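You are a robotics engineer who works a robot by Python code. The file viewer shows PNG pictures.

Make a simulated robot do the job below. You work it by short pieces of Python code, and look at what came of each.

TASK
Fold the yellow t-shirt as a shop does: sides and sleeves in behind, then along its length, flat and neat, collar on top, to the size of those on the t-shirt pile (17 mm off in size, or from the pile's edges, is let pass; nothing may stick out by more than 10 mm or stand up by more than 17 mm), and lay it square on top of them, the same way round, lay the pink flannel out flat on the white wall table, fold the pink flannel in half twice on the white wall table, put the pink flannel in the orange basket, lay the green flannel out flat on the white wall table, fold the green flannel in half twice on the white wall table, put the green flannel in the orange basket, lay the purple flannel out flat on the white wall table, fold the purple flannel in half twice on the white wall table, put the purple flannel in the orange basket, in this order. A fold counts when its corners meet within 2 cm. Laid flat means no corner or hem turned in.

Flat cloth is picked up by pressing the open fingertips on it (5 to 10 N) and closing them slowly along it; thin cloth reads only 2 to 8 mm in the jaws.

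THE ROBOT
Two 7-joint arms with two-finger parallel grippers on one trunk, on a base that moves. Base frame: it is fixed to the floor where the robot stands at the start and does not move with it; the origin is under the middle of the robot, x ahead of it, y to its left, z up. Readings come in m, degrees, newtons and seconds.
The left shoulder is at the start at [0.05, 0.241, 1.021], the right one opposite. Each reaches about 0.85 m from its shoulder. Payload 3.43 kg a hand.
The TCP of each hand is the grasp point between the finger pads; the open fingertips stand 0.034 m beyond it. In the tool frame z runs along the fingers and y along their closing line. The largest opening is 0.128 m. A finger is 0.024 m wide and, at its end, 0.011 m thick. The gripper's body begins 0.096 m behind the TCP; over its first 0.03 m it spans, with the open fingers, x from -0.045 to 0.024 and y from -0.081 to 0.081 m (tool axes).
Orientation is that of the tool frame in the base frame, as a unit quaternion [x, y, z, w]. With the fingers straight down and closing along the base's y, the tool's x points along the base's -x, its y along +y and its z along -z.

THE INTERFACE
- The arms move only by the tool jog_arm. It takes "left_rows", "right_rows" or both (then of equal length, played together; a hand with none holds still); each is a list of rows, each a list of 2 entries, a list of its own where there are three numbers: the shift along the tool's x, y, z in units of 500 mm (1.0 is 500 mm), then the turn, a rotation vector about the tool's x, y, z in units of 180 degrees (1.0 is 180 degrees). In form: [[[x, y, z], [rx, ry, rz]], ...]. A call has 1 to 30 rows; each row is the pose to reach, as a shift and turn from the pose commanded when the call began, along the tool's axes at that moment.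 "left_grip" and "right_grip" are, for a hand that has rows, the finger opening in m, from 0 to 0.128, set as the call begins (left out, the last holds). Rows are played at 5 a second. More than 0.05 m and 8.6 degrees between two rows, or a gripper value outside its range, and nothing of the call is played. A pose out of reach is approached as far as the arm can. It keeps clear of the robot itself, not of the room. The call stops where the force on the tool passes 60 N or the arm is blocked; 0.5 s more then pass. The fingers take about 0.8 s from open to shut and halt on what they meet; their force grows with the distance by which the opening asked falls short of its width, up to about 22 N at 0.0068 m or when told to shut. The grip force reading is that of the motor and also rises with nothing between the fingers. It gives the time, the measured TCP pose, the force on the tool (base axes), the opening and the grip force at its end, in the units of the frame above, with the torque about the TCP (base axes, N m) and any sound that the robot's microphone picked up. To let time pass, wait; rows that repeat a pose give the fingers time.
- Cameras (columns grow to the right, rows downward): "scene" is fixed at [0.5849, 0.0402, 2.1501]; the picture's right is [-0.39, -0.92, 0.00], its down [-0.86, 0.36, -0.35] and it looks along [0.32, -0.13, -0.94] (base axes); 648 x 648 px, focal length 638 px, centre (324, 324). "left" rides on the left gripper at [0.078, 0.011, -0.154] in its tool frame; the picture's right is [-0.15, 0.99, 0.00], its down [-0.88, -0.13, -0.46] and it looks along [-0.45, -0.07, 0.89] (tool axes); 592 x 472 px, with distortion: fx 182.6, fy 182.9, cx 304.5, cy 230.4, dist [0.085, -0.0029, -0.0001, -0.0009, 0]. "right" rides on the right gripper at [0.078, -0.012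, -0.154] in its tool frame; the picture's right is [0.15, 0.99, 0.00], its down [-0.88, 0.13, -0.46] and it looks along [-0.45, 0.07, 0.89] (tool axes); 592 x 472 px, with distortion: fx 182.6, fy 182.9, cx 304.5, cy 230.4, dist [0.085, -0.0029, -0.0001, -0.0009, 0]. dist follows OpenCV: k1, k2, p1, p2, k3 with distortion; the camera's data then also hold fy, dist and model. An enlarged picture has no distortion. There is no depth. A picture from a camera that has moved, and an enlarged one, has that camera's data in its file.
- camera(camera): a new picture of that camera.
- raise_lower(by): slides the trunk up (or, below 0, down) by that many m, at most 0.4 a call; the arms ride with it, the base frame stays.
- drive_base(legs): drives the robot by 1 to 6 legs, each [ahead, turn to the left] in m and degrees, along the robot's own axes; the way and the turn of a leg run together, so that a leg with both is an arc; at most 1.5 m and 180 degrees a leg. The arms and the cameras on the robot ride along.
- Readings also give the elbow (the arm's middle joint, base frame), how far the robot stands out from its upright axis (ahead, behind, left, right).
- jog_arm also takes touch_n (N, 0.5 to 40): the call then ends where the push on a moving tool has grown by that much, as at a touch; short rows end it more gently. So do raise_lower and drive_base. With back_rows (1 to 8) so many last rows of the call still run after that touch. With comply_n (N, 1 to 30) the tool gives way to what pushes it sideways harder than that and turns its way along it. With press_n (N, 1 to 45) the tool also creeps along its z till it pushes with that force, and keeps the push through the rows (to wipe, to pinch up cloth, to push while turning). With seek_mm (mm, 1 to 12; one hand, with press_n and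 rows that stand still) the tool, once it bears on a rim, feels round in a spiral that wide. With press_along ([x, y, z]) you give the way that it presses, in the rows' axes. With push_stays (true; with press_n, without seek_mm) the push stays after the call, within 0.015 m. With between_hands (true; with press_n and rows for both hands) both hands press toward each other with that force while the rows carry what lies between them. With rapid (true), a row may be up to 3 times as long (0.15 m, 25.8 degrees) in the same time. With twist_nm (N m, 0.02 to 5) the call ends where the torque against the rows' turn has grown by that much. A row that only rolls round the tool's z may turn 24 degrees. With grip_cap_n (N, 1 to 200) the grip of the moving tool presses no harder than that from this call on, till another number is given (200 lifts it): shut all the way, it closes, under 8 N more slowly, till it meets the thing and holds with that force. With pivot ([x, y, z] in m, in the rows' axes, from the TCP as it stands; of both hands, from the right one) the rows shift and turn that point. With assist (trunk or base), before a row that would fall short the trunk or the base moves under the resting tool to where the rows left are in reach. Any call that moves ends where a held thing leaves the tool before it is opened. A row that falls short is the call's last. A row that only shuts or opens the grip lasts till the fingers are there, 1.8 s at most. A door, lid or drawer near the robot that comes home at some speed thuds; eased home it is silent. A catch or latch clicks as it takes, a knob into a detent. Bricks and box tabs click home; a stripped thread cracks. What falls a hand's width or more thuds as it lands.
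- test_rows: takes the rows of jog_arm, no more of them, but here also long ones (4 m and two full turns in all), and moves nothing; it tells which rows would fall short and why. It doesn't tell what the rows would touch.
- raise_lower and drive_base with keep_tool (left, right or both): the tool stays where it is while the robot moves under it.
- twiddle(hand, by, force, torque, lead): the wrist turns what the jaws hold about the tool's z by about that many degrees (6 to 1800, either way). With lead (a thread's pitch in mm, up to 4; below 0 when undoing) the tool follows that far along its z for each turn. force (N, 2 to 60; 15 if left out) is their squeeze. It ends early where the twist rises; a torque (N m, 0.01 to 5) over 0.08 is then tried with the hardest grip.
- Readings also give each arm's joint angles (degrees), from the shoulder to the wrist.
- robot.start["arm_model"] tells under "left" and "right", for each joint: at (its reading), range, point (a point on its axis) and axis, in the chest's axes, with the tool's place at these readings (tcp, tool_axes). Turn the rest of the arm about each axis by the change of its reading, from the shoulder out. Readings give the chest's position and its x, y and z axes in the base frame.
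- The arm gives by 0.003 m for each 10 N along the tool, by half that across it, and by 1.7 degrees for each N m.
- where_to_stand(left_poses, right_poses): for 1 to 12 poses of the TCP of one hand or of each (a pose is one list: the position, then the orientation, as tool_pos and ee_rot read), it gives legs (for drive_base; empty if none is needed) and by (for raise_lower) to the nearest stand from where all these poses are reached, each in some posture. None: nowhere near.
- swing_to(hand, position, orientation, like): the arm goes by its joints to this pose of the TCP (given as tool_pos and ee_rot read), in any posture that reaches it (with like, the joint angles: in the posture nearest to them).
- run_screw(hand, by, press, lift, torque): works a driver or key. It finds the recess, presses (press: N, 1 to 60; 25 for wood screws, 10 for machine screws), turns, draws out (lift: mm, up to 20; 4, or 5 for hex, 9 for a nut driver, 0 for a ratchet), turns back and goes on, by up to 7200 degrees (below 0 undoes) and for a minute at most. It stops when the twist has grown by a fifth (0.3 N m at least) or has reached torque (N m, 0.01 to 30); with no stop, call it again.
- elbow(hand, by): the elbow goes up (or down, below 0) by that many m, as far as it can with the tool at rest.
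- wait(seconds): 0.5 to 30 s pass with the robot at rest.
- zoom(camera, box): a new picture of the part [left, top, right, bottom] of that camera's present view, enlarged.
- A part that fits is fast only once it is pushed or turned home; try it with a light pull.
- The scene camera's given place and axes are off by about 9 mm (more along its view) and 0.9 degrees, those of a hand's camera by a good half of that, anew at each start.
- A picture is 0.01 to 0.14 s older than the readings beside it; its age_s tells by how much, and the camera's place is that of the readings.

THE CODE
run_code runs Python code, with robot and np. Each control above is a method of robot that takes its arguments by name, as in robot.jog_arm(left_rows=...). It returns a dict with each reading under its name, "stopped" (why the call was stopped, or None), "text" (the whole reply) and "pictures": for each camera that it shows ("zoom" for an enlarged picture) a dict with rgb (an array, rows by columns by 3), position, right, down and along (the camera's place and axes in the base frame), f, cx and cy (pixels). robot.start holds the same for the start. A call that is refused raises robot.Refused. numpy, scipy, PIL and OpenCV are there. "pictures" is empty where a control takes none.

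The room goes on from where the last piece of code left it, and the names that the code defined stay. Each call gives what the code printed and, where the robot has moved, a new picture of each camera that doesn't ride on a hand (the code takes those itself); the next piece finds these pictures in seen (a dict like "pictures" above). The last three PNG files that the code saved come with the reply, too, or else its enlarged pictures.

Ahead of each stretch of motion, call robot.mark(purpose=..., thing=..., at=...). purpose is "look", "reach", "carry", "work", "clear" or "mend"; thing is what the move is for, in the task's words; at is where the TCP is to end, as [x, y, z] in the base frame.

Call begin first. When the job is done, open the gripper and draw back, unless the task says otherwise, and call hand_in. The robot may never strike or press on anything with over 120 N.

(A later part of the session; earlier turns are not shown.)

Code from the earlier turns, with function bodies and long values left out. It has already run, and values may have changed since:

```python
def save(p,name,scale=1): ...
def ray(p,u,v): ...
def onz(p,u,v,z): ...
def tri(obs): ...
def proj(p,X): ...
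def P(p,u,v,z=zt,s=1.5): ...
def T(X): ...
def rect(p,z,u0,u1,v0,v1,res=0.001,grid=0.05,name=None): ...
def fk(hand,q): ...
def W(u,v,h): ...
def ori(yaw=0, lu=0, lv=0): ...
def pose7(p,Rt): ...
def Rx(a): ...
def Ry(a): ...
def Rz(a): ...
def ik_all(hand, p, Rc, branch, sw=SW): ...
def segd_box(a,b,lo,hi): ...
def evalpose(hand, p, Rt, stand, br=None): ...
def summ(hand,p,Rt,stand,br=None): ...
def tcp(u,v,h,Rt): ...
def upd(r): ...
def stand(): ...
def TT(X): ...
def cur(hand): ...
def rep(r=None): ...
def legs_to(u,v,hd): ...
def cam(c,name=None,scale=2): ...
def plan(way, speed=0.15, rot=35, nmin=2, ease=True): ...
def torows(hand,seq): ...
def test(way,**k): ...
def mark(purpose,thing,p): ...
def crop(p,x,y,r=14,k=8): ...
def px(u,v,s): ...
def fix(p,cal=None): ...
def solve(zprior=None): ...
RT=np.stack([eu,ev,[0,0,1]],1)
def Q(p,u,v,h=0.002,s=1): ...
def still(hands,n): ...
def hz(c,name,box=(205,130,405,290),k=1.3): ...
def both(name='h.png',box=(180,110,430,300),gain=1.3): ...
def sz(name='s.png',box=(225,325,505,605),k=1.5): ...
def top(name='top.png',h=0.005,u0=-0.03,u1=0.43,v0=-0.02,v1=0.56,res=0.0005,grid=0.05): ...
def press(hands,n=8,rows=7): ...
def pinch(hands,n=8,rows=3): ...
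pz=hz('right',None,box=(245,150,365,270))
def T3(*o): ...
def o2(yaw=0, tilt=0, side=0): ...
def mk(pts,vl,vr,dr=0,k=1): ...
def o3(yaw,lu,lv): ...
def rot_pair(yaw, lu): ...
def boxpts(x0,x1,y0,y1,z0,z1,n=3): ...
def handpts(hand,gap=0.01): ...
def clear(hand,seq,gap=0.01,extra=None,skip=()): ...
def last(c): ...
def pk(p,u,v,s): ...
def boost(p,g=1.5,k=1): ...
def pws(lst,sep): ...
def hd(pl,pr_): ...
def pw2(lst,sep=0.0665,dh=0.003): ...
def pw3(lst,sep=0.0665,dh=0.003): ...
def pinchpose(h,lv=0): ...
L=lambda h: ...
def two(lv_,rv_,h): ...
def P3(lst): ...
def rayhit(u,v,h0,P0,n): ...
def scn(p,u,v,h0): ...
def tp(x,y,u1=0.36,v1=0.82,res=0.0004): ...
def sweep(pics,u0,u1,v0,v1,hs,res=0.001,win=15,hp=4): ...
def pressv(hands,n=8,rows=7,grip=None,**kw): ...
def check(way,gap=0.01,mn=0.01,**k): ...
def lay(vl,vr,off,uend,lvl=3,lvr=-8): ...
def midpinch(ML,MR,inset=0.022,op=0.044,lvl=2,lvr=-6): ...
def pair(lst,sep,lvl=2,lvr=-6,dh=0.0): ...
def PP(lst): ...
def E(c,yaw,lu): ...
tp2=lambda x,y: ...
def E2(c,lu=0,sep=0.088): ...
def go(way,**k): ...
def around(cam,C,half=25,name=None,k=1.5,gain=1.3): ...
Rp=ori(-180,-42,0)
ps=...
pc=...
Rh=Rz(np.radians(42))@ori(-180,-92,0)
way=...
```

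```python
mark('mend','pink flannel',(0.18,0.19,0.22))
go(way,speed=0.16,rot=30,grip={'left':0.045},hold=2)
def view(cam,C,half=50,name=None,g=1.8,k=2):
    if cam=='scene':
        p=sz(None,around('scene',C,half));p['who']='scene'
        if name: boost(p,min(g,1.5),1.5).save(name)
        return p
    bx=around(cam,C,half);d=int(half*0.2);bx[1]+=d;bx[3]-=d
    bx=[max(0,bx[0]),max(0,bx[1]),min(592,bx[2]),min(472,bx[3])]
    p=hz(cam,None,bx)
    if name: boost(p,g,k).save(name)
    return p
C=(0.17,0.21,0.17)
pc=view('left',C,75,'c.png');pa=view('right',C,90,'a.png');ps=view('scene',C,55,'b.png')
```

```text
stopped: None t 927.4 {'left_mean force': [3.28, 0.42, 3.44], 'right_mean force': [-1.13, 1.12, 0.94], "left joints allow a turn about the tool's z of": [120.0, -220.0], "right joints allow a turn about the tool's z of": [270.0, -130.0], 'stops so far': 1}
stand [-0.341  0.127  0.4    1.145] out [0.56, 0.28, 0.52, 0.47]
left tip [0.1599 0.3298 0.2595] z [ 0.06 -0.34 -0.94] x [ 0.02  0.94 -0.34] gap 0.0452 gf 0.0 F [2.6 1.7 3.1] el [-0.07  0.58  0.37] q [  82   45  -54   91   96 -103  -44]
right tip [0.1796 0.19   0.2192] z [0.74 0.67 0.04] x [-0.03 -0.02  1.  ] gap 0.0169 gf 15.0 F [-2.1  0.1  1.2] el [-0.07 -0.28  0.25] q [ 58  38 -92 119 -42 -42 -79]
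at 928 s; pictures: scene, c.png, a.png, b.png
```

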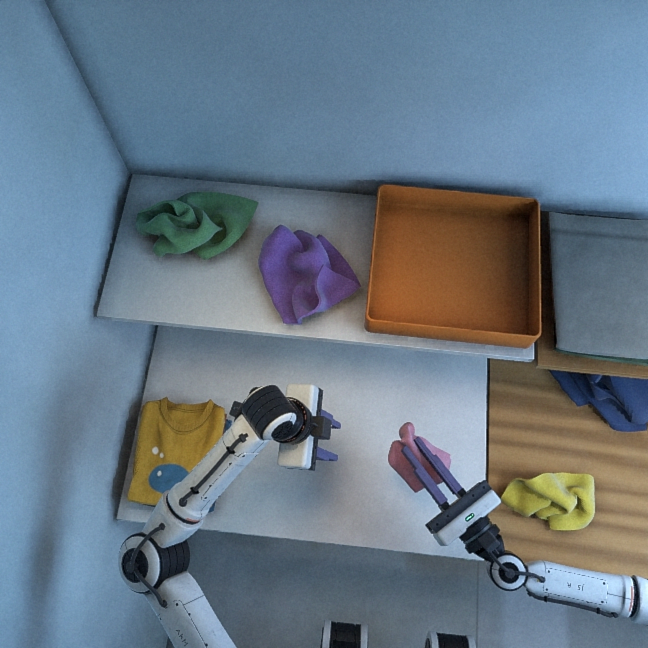

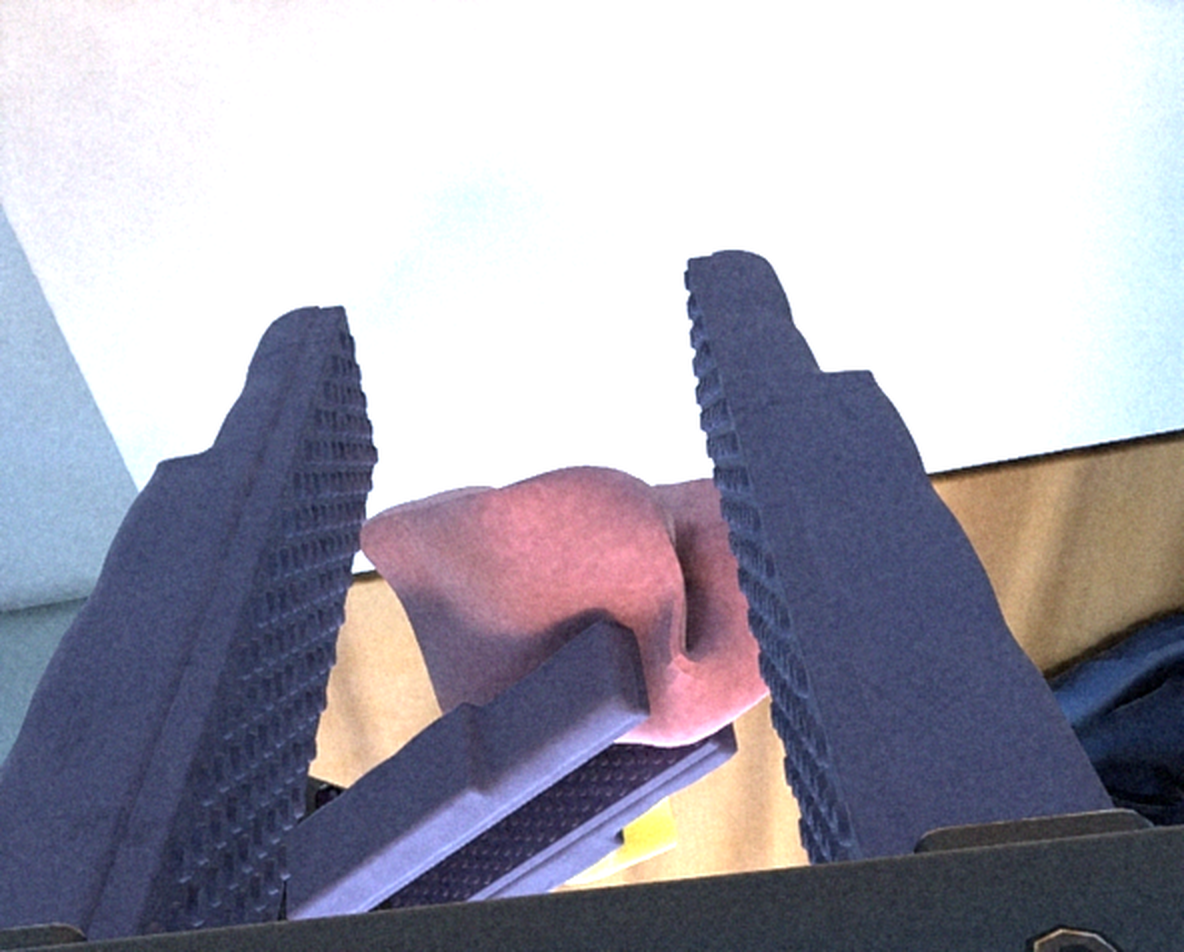

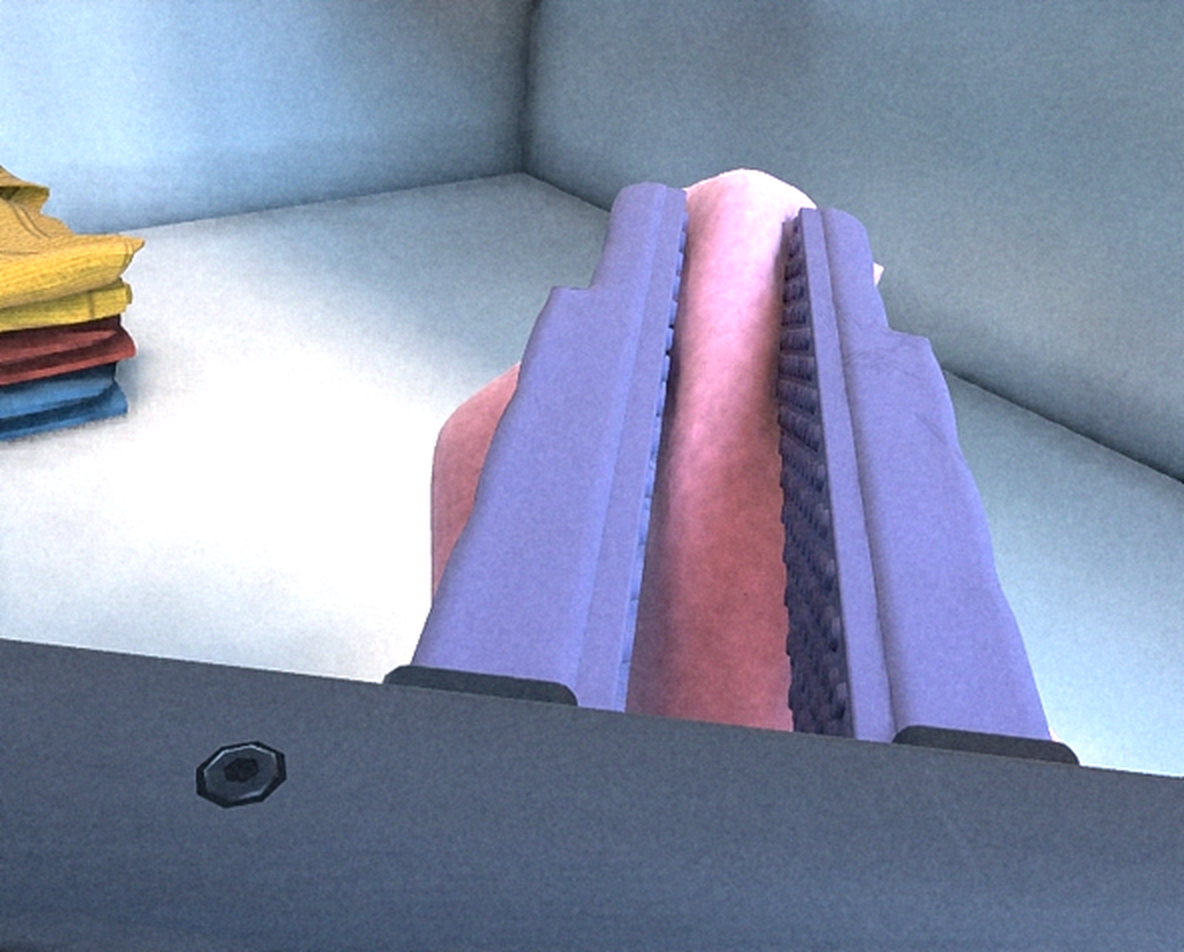

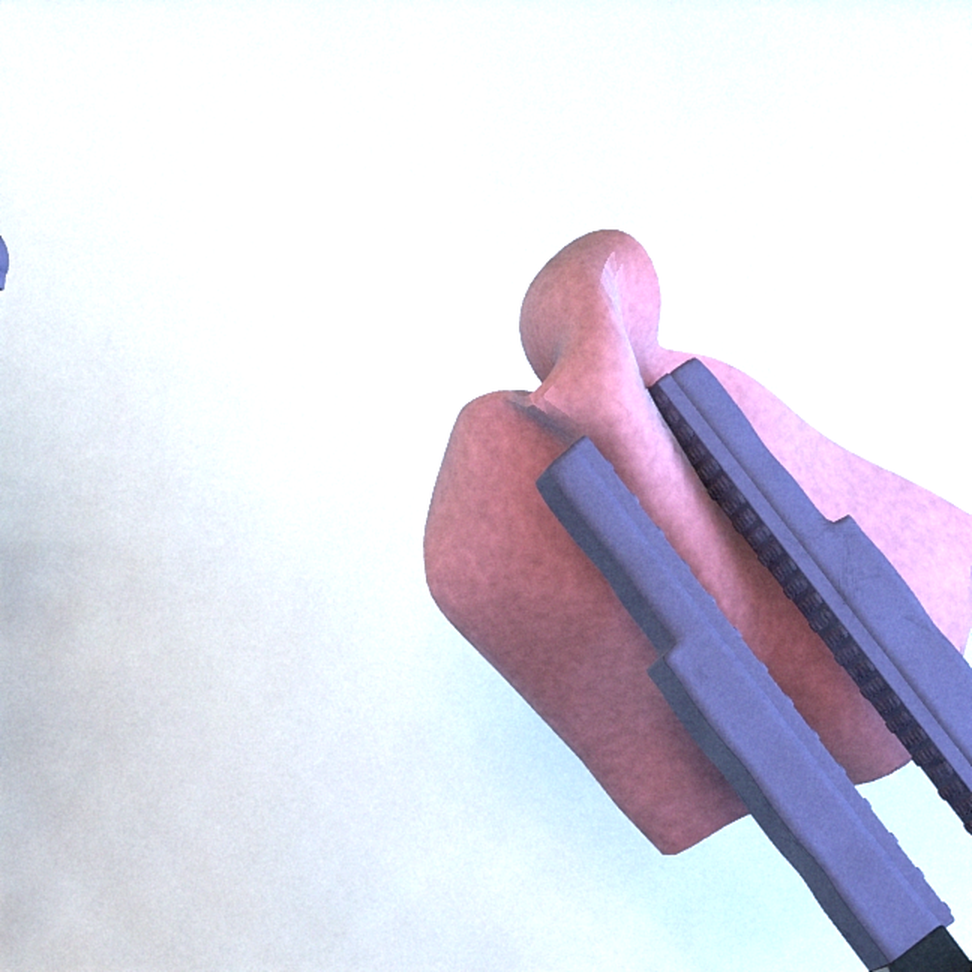

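```python
print('near-left',T3(pk(ps,667,853,1.5),pk(pc,361,532,2)))
print('far-left',T3(pk(ps,426,570,1.5),pk(pc,590,467,2)))
for tip in((0.11,0.30,0.17),(0.11,0.30,0.22)):
  for yaw in(270,290,305):
    Rm=o2(yaw,-65);print(tip,yaw,summ('left',np.array(tip)-0.034*Rm[:,2],Rm,stand()))
```

```text
near-left (array([0.1039, 0.1638, 0.1289]), [0.0003, 0.0003])
far-left (array([0.1607, 0.2225, 0.1732]), [0.0084, 0.0084])
(0.11, 0.3, 0.17) 270 sw 14..102 q@59 [ 32  53 -26  92 121 -80 -72] el [-0.18  0.61  0.23] wall(min sw) 0.22 wall 0.10 shelf 0.16
(0.11, 0.3, 0.17) 290 sw 0..105 q@59 [  8  56  -6 112 109 -61 -55] el [-0.25  0.63  0.22] wall(min sw) 0.29 wall 0.08 shelf 0.24
(0.11, 0.3, 0.17) 305 sw -12..105 q@59 [ -6  55   3 126  91 -49 -35] el [-0.29  0.62  0.21] wall(min sw) 0.36 wall 0.09 shelf 0.30
(0.11, 0.3, 0.22) 270 sw 14..102 q@59 [ 38  56 -27  95 124 -81 -66] el [-0.17  0.62  0.26] wall(min sw) 0.21 wall 0.09 shelf 0.15
(0.11, 0.3, 0.22) 290 sw 3..105 q@59 [ 14  60  -6 115 112 -63 -48] el [-0.24  0.64  0.24] wall(min sw) 0.26 wall 0.07 shelf 0.24
(0.11, 0.3, 0.22) 305 sw -6..96 q@59 [ -1  59   5 129  93 -52 -27] el [-0.28  0.63  0.23] wall(min sw) 0.32 wall 0.08 shelf 0.30
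at 928 s; pictures: none, as the robot has not moved
```

```python
Rh2=Rz(np.radians(28))@ori(-180,-98,0)
way={'right':[((0.185,0.19,0.29),Rz(np.radians(35))@ori(-180,-95,0)),((0.19,0.19,0.35),Rh2)],
     'left':[((0.12,0.32,0.25),o2(274,-60)),((0.10,0.29,0.225),o2(280,-98))]}
if check(way,0.045):
    mark('mend','pink flannel',(0.10,0.29,0.225))
    go(way,speed=0.14,rot=35,hold=2)
    C=(0.15,0.19,0.29)
    pc=view('left',C,65,'c.png',1.6);ps=view('scene',C,55,'b.png',1.2)
```

```text
right {}
left {}
hands 0.097 13 of 14
14 rows; every row is in reach
stopped: None t 930.9 {'left_mean force': [5.09, -1.51, 2.07], 'right_mean force': [-0.93, 2.89, 0.99], "left joints allow a turn about the tool's z of": [100.0, -270.0], "right joints allow a turn about the tool's z of": [180.0, -150.0], 'stops so far': 1}
stand [-0.341  0.127  0.4    1.146] out [0.54, 0.28, 0.54, 0.42]
left tip [0.1003 0.2906 0.2257] z [ 0.17 -0.97  0.14] x [ 0.03 -0.14 -0.99] gap 0.0452 gf 0.1 F [5.6 1.2 2.6] el [-0.24  0.6   0.19] q [  9  49 -13  95 148 -68 -91]
right tip [0.19   0.1909 0.3508] z [0.87 0.47 0.14] x [-0.12 -0.06  0.99] gap 0.0167 gf 14.4 F [-3.2  2.3  0.9] el [-0.02 -0.23  0.28] q [ 68  27 -86 127 -25 -69 -94]
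at 931 s; pictures: scene, c.png, b.png
```

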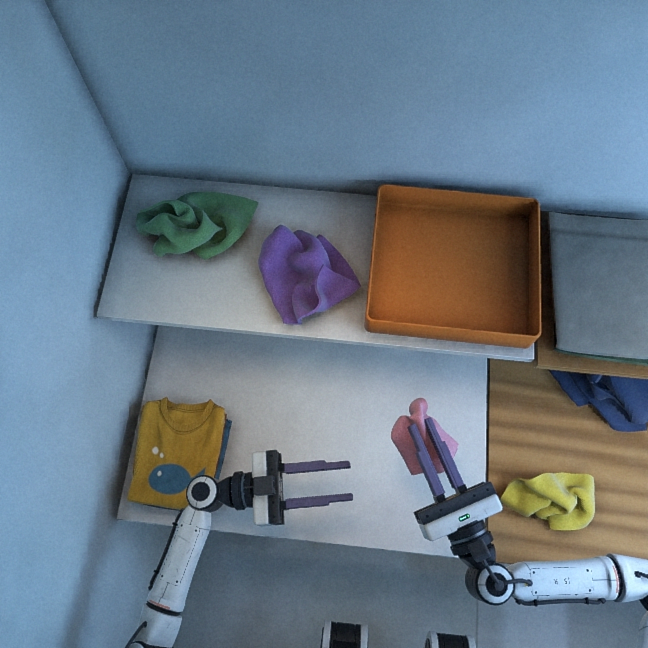

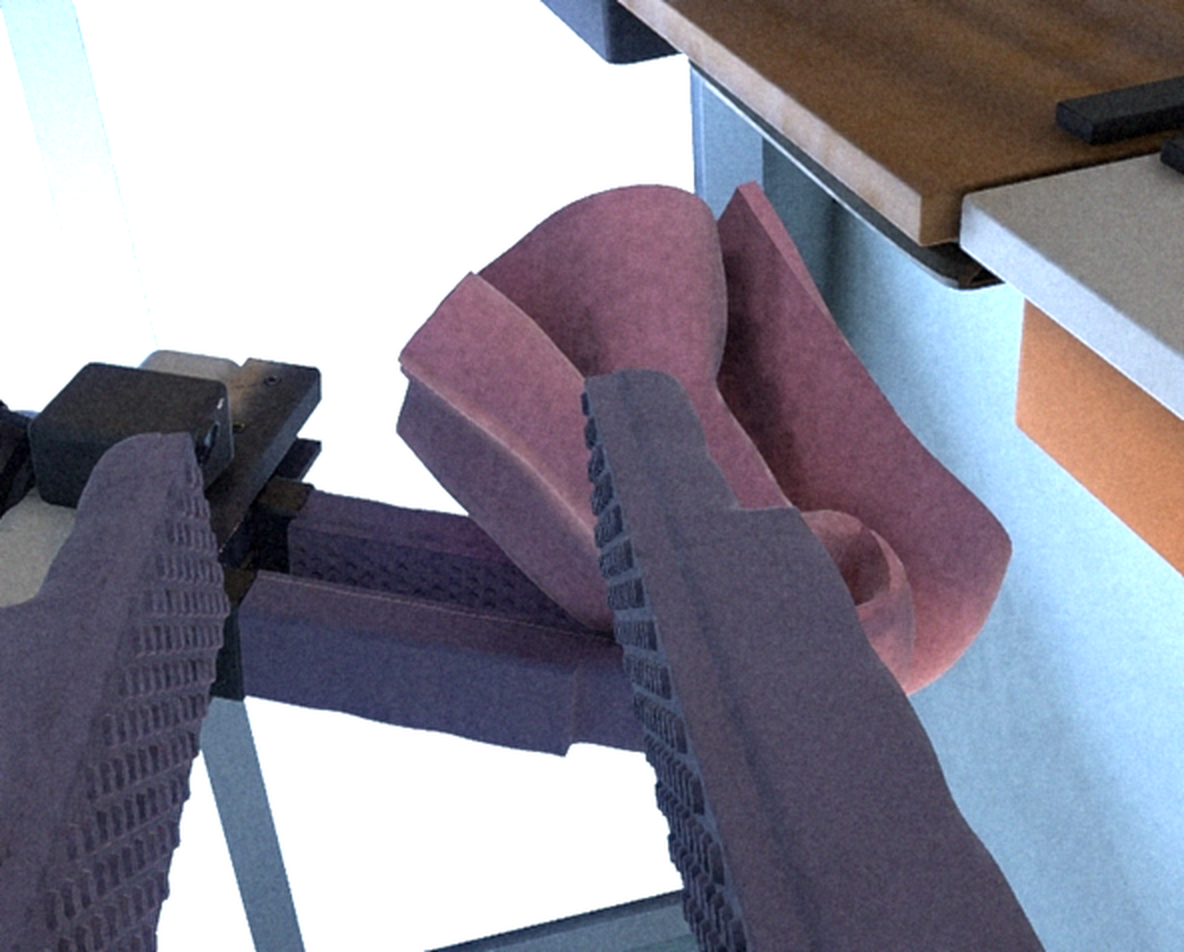

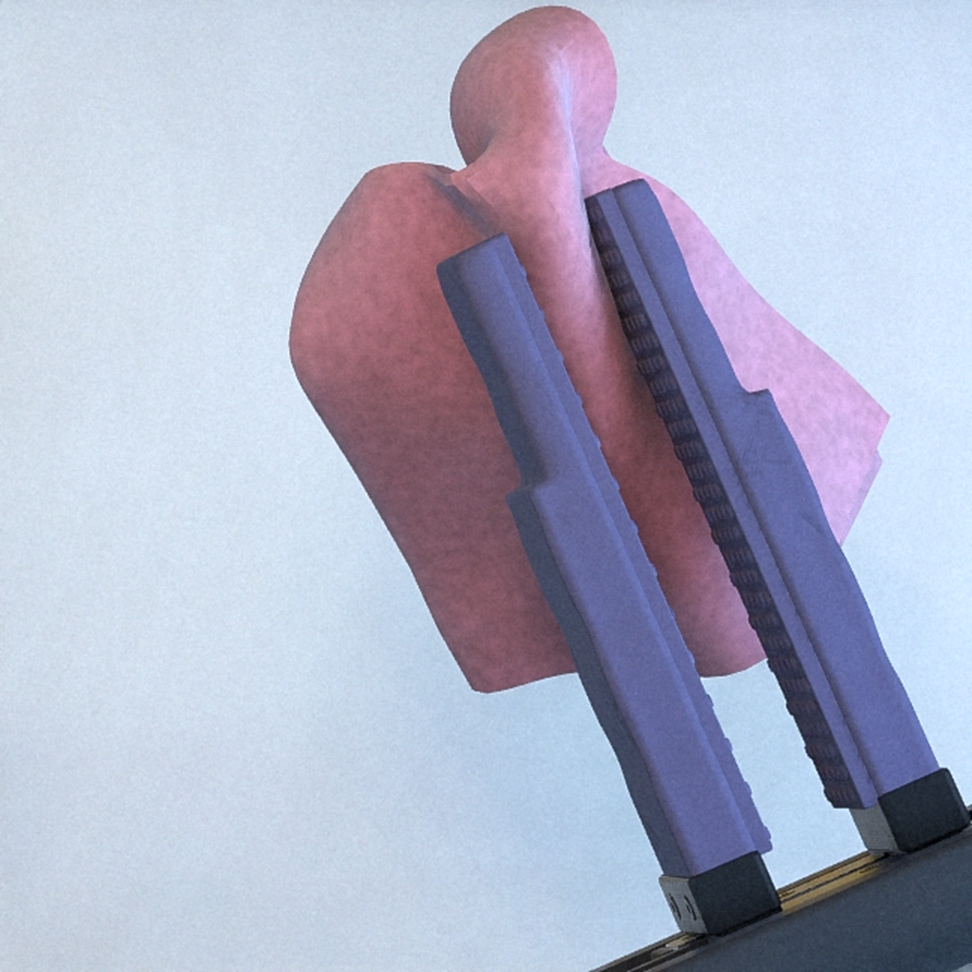

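```python
for q in((398,430),(400,357),(472,273)): print(q,T3(pk(ps,474,690,1.5),pk(pc,*q,2)))
print('bulge',T3(pk(ps,552,6,1.5),pk(pc,1010,545,2)))
print('R top corner',[ (q,T3(pk(ps,889,417,1.5),pk(pc,*q,2))) for q in((750,182),(640,186))])
print(TT(pc['position']))
boost(pc,1.9,2).rotate(180).save('c.png')
def ray(p,x,y,s):
    q=fix(p);a,b_=px(x,y,s);d=np.array(q['along'])+np.array(q['right'])*(a-q['cx'])/q['f']+np.array(q['down'])*(b_-q['cy'])/q['f']
    return TT(q['position']),RT.T@d/np.linalg.norm(d)
o,d=ray(pc,750,182,2)
for v in(0.12,0.14,0.16,0.18,0.2): print(np.round(o+d*(v-o[1])/d[1],3))
```

```text
(398, 430) (array([0.1137, 0.1892, 0.27  ]), [0.0015, 0.0015])
(400, 357) (array([0.116 , 0.1877, 0.2564]), [0.0012, 0.0012])
(472, 273) (array([0.1245, 0.1873, 0.2423]), [0.0052, 0.0052])
bulge (array([0.2371, 0.1877, 0.328 ]), [0.0015, 0.0015])
R top corner [((750, 182), (array([0.1921, 0.1141, 0.2635]), [0.0142, 0.0142])), ((640, 186), (array([0.1807, 0.1098, 0.2642]), [0.0023, 0.0023]))]
[0.0819 0.4649 0.1218]
[0.205 0.12  0.265]
[0.198 0.14  0.257]
[0.191 0.16  0.249]
[0.184 0.18  0.24 ]
[0.176 0.2   0.232]
at 931 s; pictures: c.png
```

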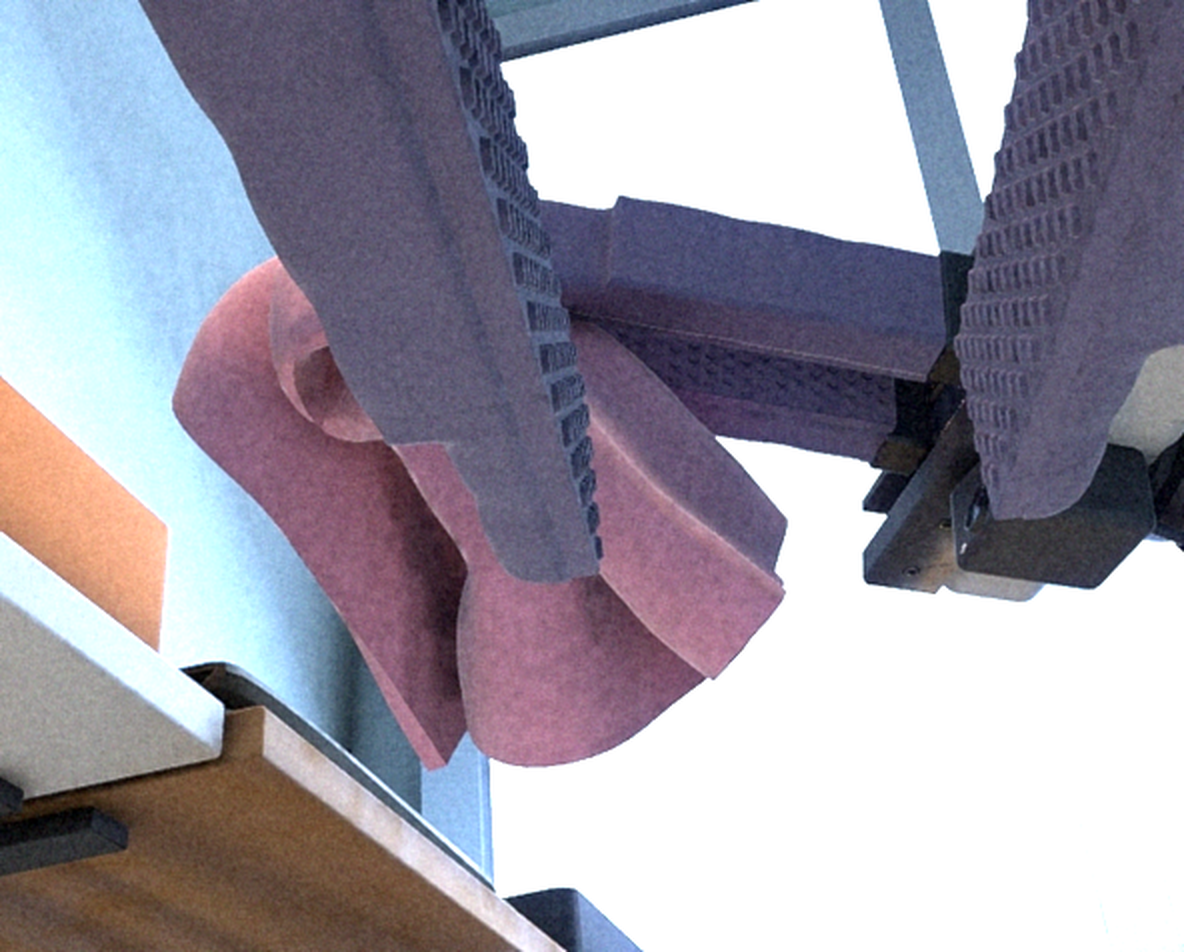

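```python
def frame(z,y):
    z=np.array(z,float);z/=np.linalg.norm(z);y=np.array(y,float);y-=z*(y@z);y/=np.linalg.norm(y);return np.stack([np.cross(y,z),y,z],1)
print(cur('left')[1].round(2))
zg=np.array([0.25,-0.95,-0.05]);Rl=frame(zg,(0.62,0.2,-0.75));print(Rl.round(2))
G=np.array([0.130,0.177,0.272]);zg=Rl[:,2]
way={'left':[(G-0.07*zg,Rl),(G-0.03*zg,Rl)]}
if check(way,0.052):
    mark('mend','pink flannel',G)
    go(way,speed=0.1,grip={'left':0.052},hold=1)
    C=(0.13,0.19,0.275)
    pc=view('left',C,70,'c.png',1.8);ps=view('scene',C,45,'b.png',1.2)
```

```text
[[ 0.03  0.99  0.17]
 [-0.14  0.17 -0.97]
 [-0.99  0.    0.14]]
[[-0.74  0.62  0.25]
 [-0.16  0.2  -0.97]
 [-0.65 -0.75 -0.05]]
left {}
hands 0.029 10 of 11
11 rows; every row is in reach
stopped: None t 934.0 {"left joints allow a turn about the tool's z of": [170.0, -210.0], 'stops so far': 1}
stand [-0.341  0.127  0.4    1.145] out [0.54, 0.28, 0.57, 0.42]
left tip [0.1225 0.2054 0.2734] z [ 0.26 -0.96 -0.05] x [-0.74 -0.16 -0.65] gap 0.0522 gf 0.1 F [4.2 1.9 3.1] el [-0.2   0.62  0.23] q [ 26  55 -29 113 133 -43 -18]
right tip [0.1898 0.1901 0.3506] z [0.87 0.47 0.14] x [-0.12 -0.06  0.99] gap 0.0167 gf 14.8 F [-3.3  1.5  1. ] el [-0.02 -0.24  0.28] q [ 68  28 -85 127 -25 -69 -94]
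at 934 s; pictures: scene, c.png, b.png
```

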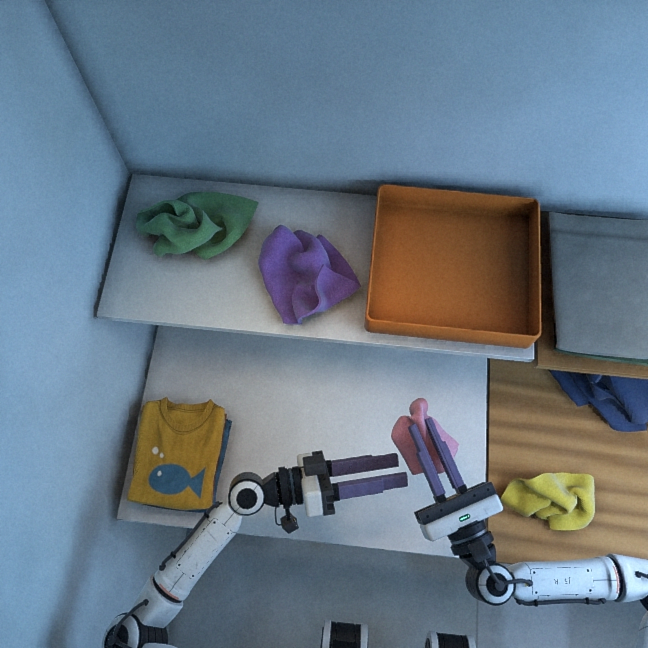

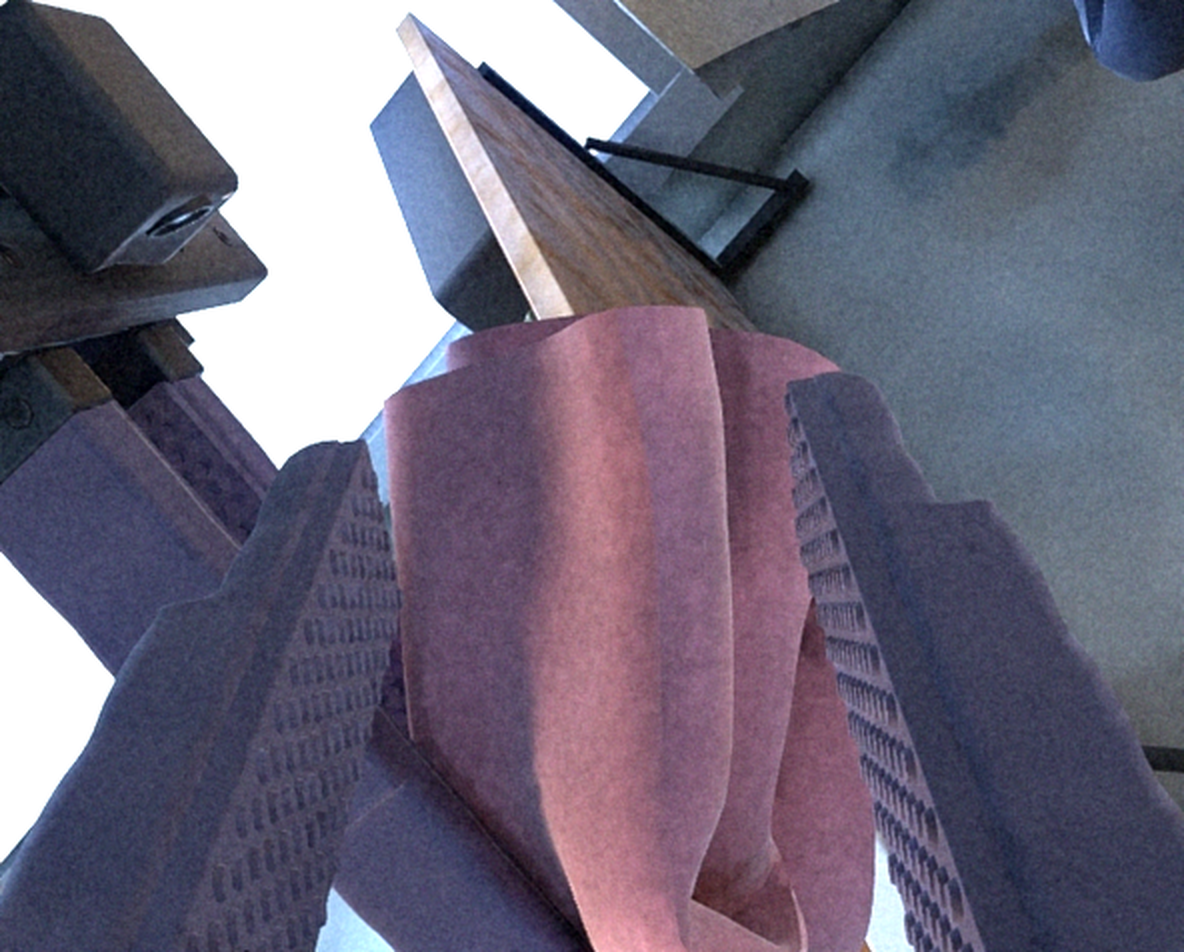

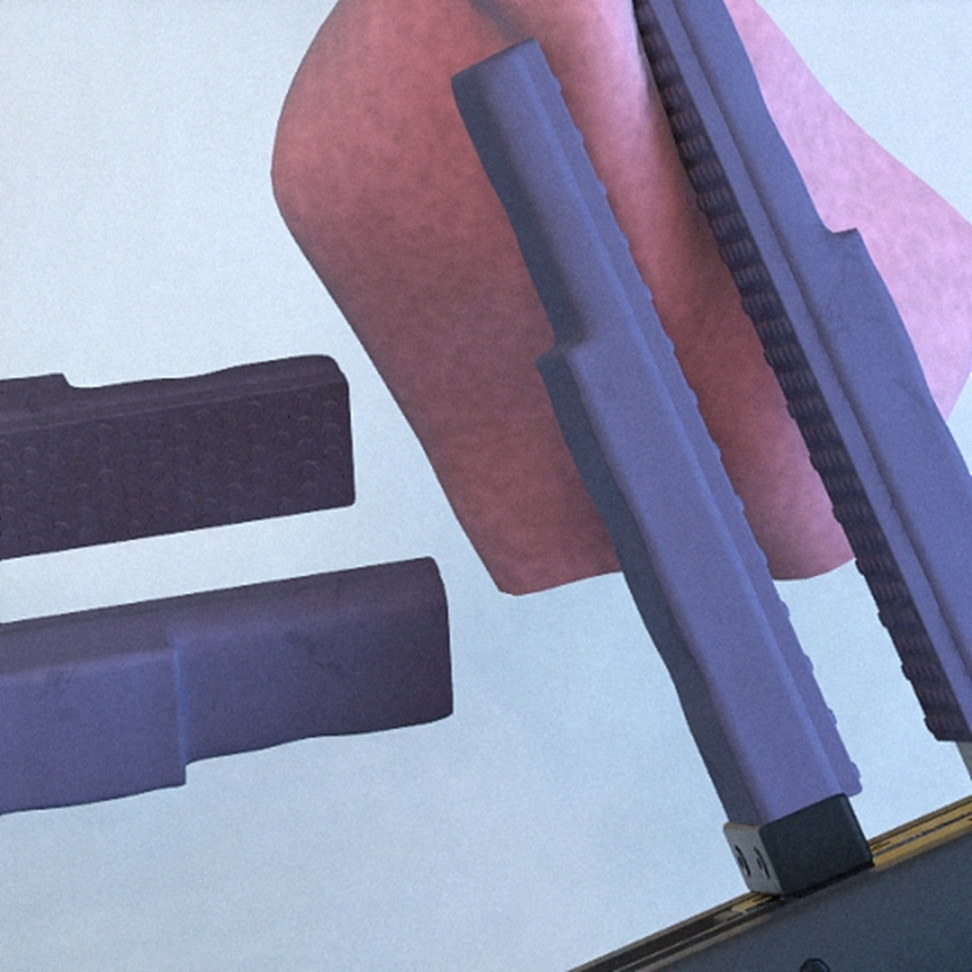

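```python
Rh3=Rz(np.radians(88))@ori(-180,-104,0)
way={'right':[((0.185,0.18,0.35),Rz(np.radians(40))@ori(-180,-99,0)),((0.16,0.17,0.335),Rh3)],
     'left':[((0.108,0.26,0.27),Rl),((0.14,0.30,0.235),o2(270,-90))]}
if check(way,0.052):
    mark('mend','pink flannel',(0.14,0.30,0.235))
    go(way,speed=0.12,hold=2)
    C=(0.16,0.17,0.26)
    pc=view('left',C,65,None);boost(pc,1.9,2).rotate(180).save('c.png');ps=view('scene',C,50,'b.png',1.2)
```

```text
right {}
left {}
hands 0.035 0 of 12
12 rows; every row is in reach
stopped: None t 937.1 {'left_mean force': [4.7, -0.47, 2.85], 'right_mean force': [-0.64, 2.04, 0.88], "left joints allow a turn about the tool's z of": [100.0, -270.0], "right joints allow a turn about the tool's z of": [310.0, -110.0], 'stops so far': 1}
stand [-0.341  0.127  0.4    1.145] out [0.56, 0.28, 0.51, 0.45]
left tip [0.1399 0.3001 0.2351] z [-0.01 -1.   -0.  ] x [ 0.  0. -1.] gap 0.0522 gf 0.1 F [4.6 1.1 3. ] el [-0.16  0.57  0.19] q [ 31  41 -16  77 134 -87 -79]
right tip [0.16   0.1697 0.3352] z [0.04 0.97 0.24] x [-0.01 -0.24  0.97] gap 0.0144 gf 20.7 F [-2.3  1.7  1. ] el [-0.09 -0.25  0.19] q [ 41  29 -38  91 -40  50 -78]
at 937 s; pictures: scene, c.png, b.png
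```

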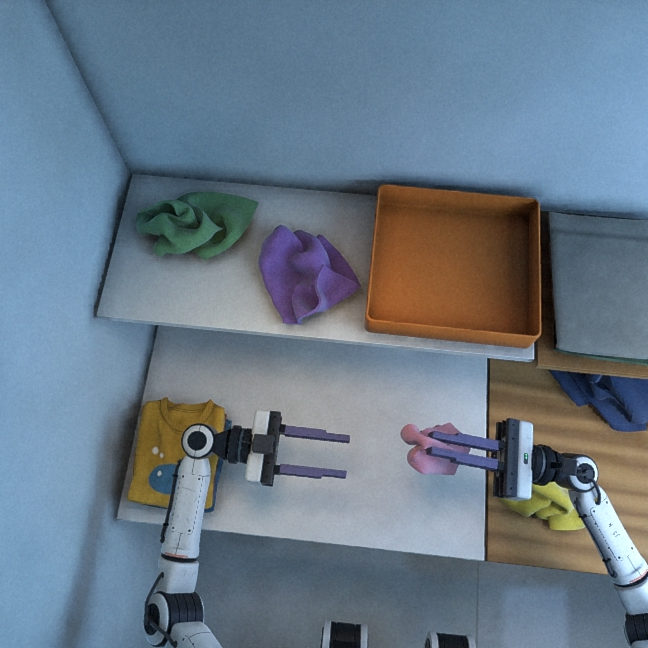

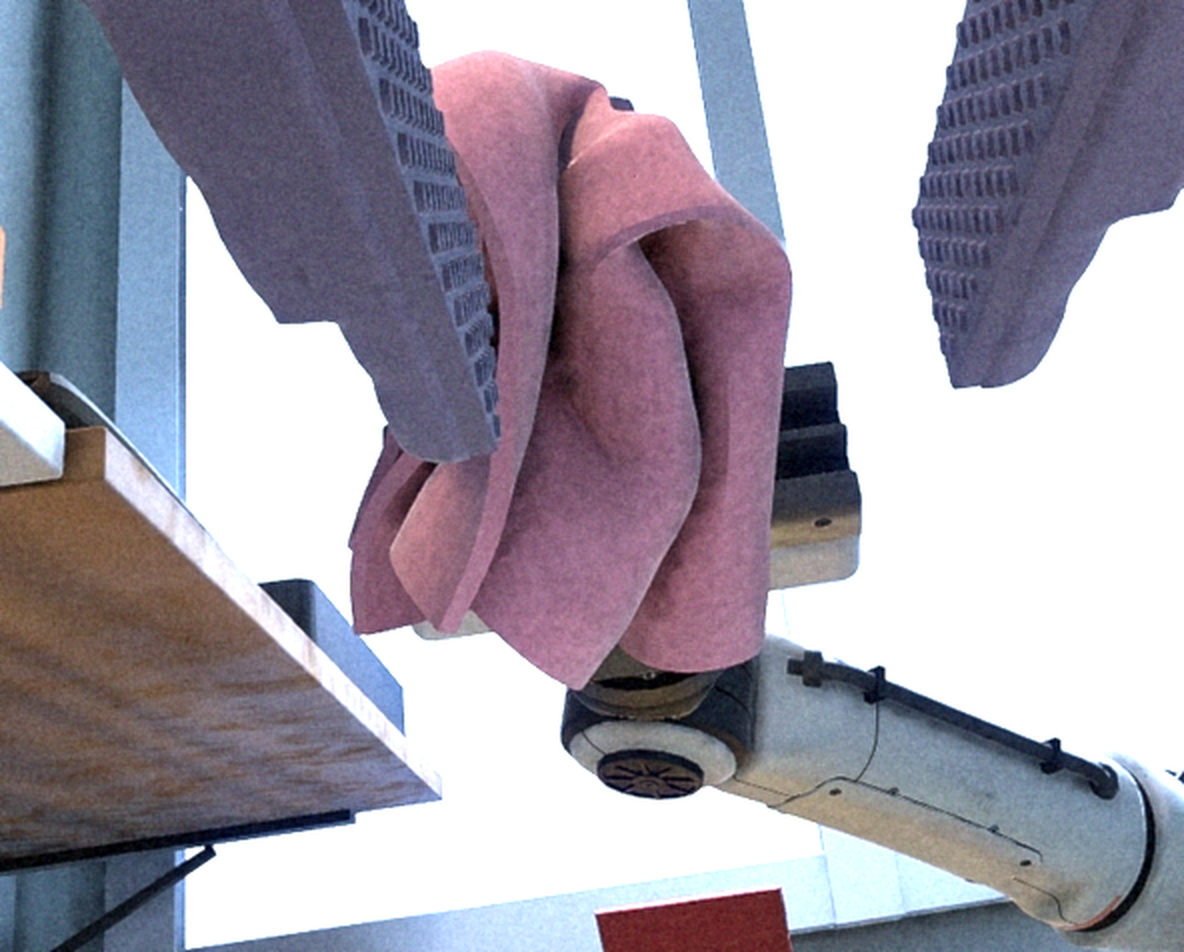

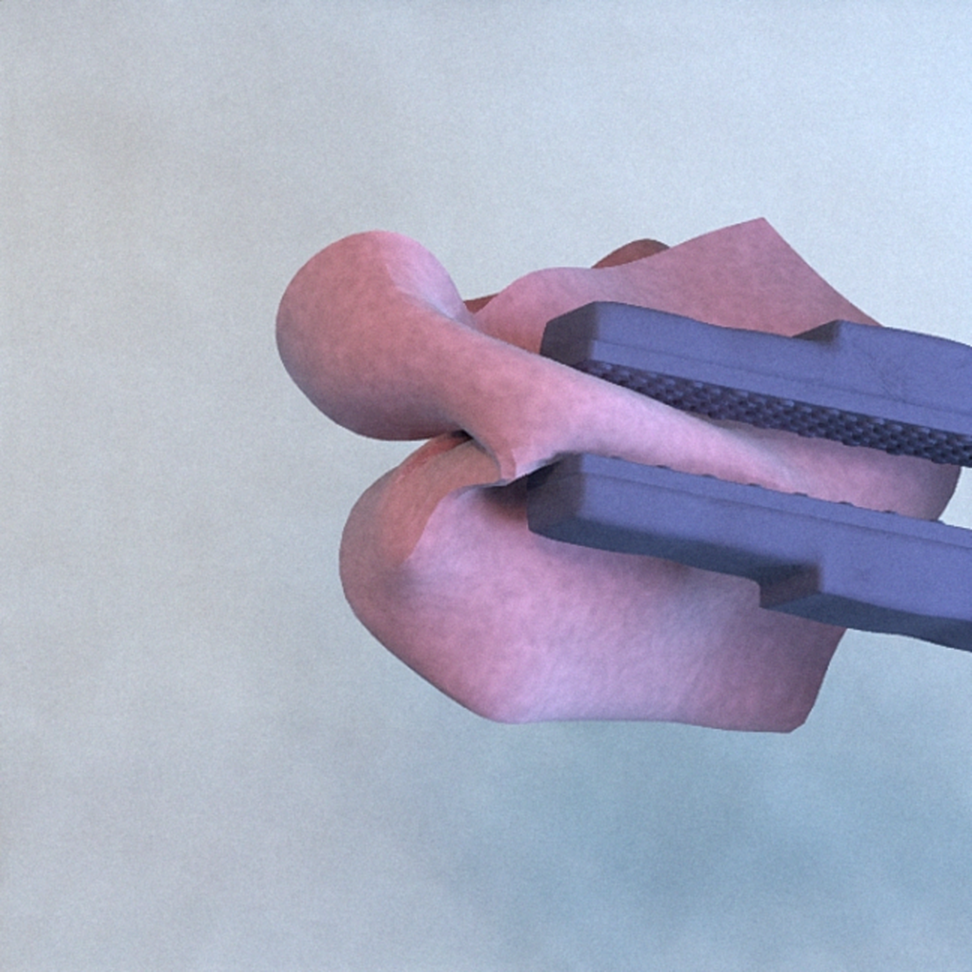

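```python
pc1=pc
def rr(p,x,y): return pk(p,1183-x,951-y,2)
print('end',T3(pk(ps,790,732,1.5),rr(pc,763,648)),T3(pk(ps,806,718,1.5),rr(pc,763,648)))
print('bend',T3(pk(ps,505,722,1.5),rr(pc,790,275)))
print('top corner',T3(pk(ps,763,217,1.5),rr(pc,349,547)),T3(pk(ps,763,217,1.5),rr(pc,356,634)))
print('bottom bulge',T3(pk(ps,640,240,1.5),rr(pc,390,552)))
pz=hz('left',None,(285,150,345,198));boost(pz,2.4,2).rotate(180).save('c.png')
```

```text
Traceback (most recent call last):
  File "code289", line 3, in <module>
    print('end',T3(pk(ps,790,732,1.5),rr(pc,763,648)),T3(pk(ps,806,718,1.5),rr(pc,763,648)))
                ~~^^^^^^^^^^^^^^^^^^^^^^^^^^^^^^^^^^^
  File "code30", line 6, in T3
    X,e=tri(o);return np.round(TT(X),4),e
        ~~~^^^
  File "code2", line 17, in tri
    o,d=ray(p,u,v);M=np.eye(3)-np.outer(d,d);A+=M;b+=M@o
        ~~~^^^^^^^
TypeError: ray() missing 1 required positional argument: 's'
at 937 s; pictures: none, as the robot has not moved
```

```python
rayT=ray
def ray(p,u,v):
    x=(u-p['cx'])/p['f'];y=(v-p['cy'])/p.get('fy',p['f'])
    if p.get('dist') is not None:
        k1,k2,p1,p2,k3=p['dist'];x0,y0=x,y
        for _ in range(30):
            r2=x*x+y*y;s=1+k1*r2+k2*r2*r2+k3*r2**3
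            x,y=(x0-2*p1*x*y-p2*(r2+2*x*x))/s,(y0-p1*(r2+2*y*y)-2*p2*x*y)/s
    d=np.array(p['along'])+x*np.array(p['right'])+y*np.array(p['down'])
    return np.array(p['position'],float),d/np.linalg.norm(d)
def rr(p,x,y): return pk(p,1183-x,951-y,2)
print('end',T3(pk(ps,790,732,1.5),rr(pc,763,648)),T3(pk(ps,806,718,1.5),rr(pc,763,648)))
print('bend',T3(pk(ps,505,722,1.5),rr(pc,790,275)))
print('top corner',T3(pk(ps,763,217,1.5),rr(pc,349,547)),T3(pk(ps,763,217,1.5),rr(pc,356,634)))
print('bottom bulge',T3(pk(ps,640,240,1.5),rr(pc,390,552)))
pz=hz('left',None,(270,160,350,224));boost(pz,2.2,2).rotate(180).save('c.png')
```

```text
end (array([0.1268, 0.1112, 0.233 ]), [0.0014, 0.0014]) (array([0.128 , 0.1086, 0.2337]), [0.0029, 0.0029])
bend (array([0.1139, 0.1718, 0.2944]), [0.0011, 0.0011])
top corner (array([0.214 , 0.1244, 0.2643]), [0.0022, 0.0022]) (array([0.2161, 0.1211, 0.2468]), [0.0044, 0.0044])
bottom bulge (array([0.2057, 0.1452, 0.257 ]), [0.0055, 0.0055])
at 937 s; pictures: c.png
```

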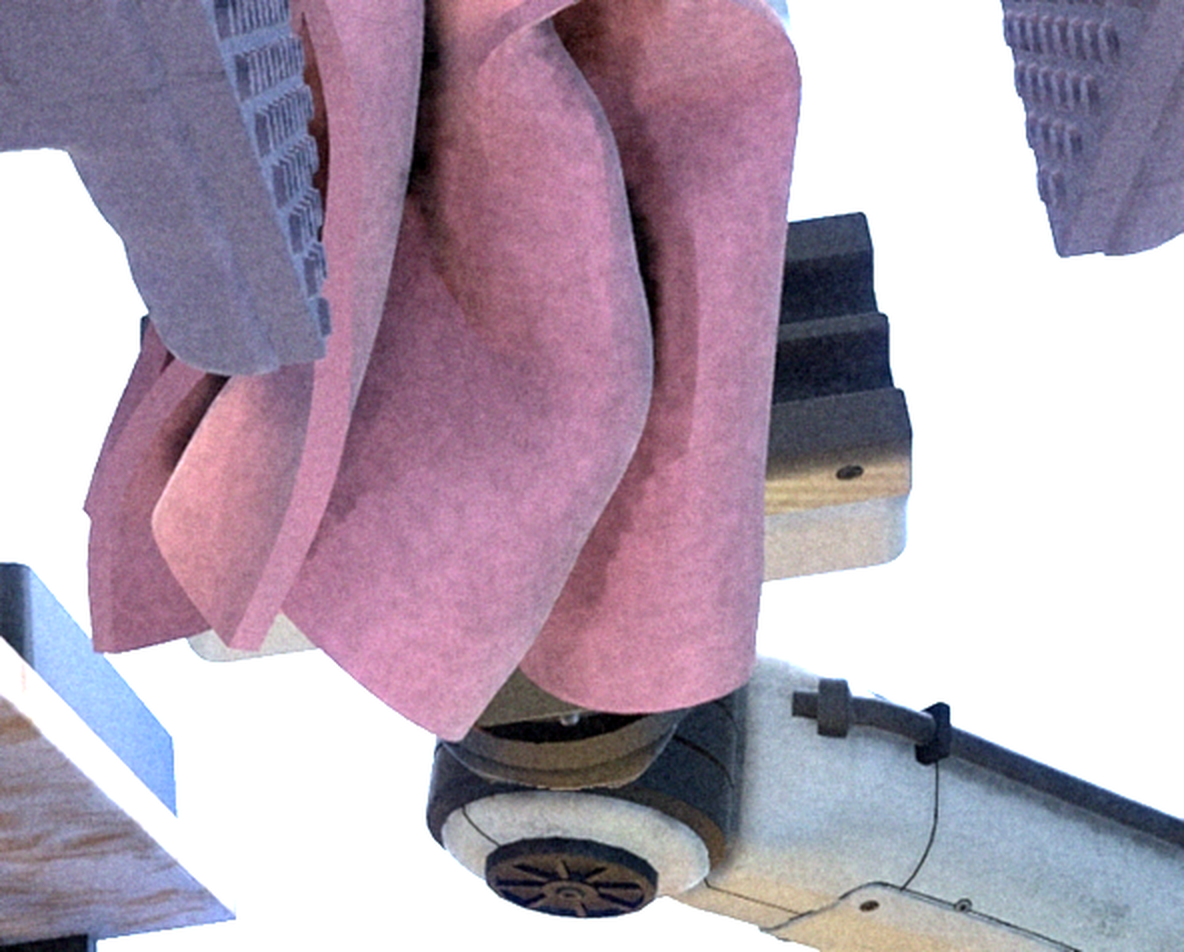

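```python
Rh4=Rz(np.radians(88))@ori(-180,-128,0)
Rl=o2(270,-102)
way={'right':[((0.16,0.15,0.385),Rh4)],'left':[((0.125,0.215,0.27),Rl)]}
if check(way,0.03):
    mark('mend','pink flannel',(0.125,0.215,0.27))
    go(way,speed=0.1,rot=25,grip={'left':0.03},hold=2)
    C=(0.14,0.14,0.30)
    pc=view('left',C,55,None);boost(pc,1.9,2).rotate(180).save('c.png');ps=view('scene',C,50,'b.png',1.2)
```

```text
right {}
left {}
hands 0.111 5 of 6
6 rows; every row is in reach
stopped: None t 939.1 {'left_mean force': [6.1, -0.99, 2.1], 'right_mean force': [0.35, -0.08, 0.34], "left joints allow a turn about the tool's z of": [110.0, -270.0], "right joints allow a turn about the tool's z of": [320.0, -100.0], 'stops so far': 1}
stand [-0.341  0.127  0.4    1.146] out [0.56, 0.28, 0.47, 0.38]
left tip [0.1256 0.2147 0.2693] z [ 0.   -0.98  0.2 ] x [ 0.   -0.2  -0.98] gap 0.0302 gf 0.1 F [5.9 2.2 2. ] el [-0.16  0.53  0.16] q [ 25  32 -16  88 136 -75 -78]
right tip [0.1611 0.1501 0.3851] z [0.03 0.79 0.62] x [-0.02 -0.62  0.79] gap 0.0142 gf 19.9 F [0.2 0.6 0.7] el [-0.11 -0.18  0.14] q [ 33  15 -27  85 -28  57 -92]
at 939 s; pictures: scene, c.png, b.png
```

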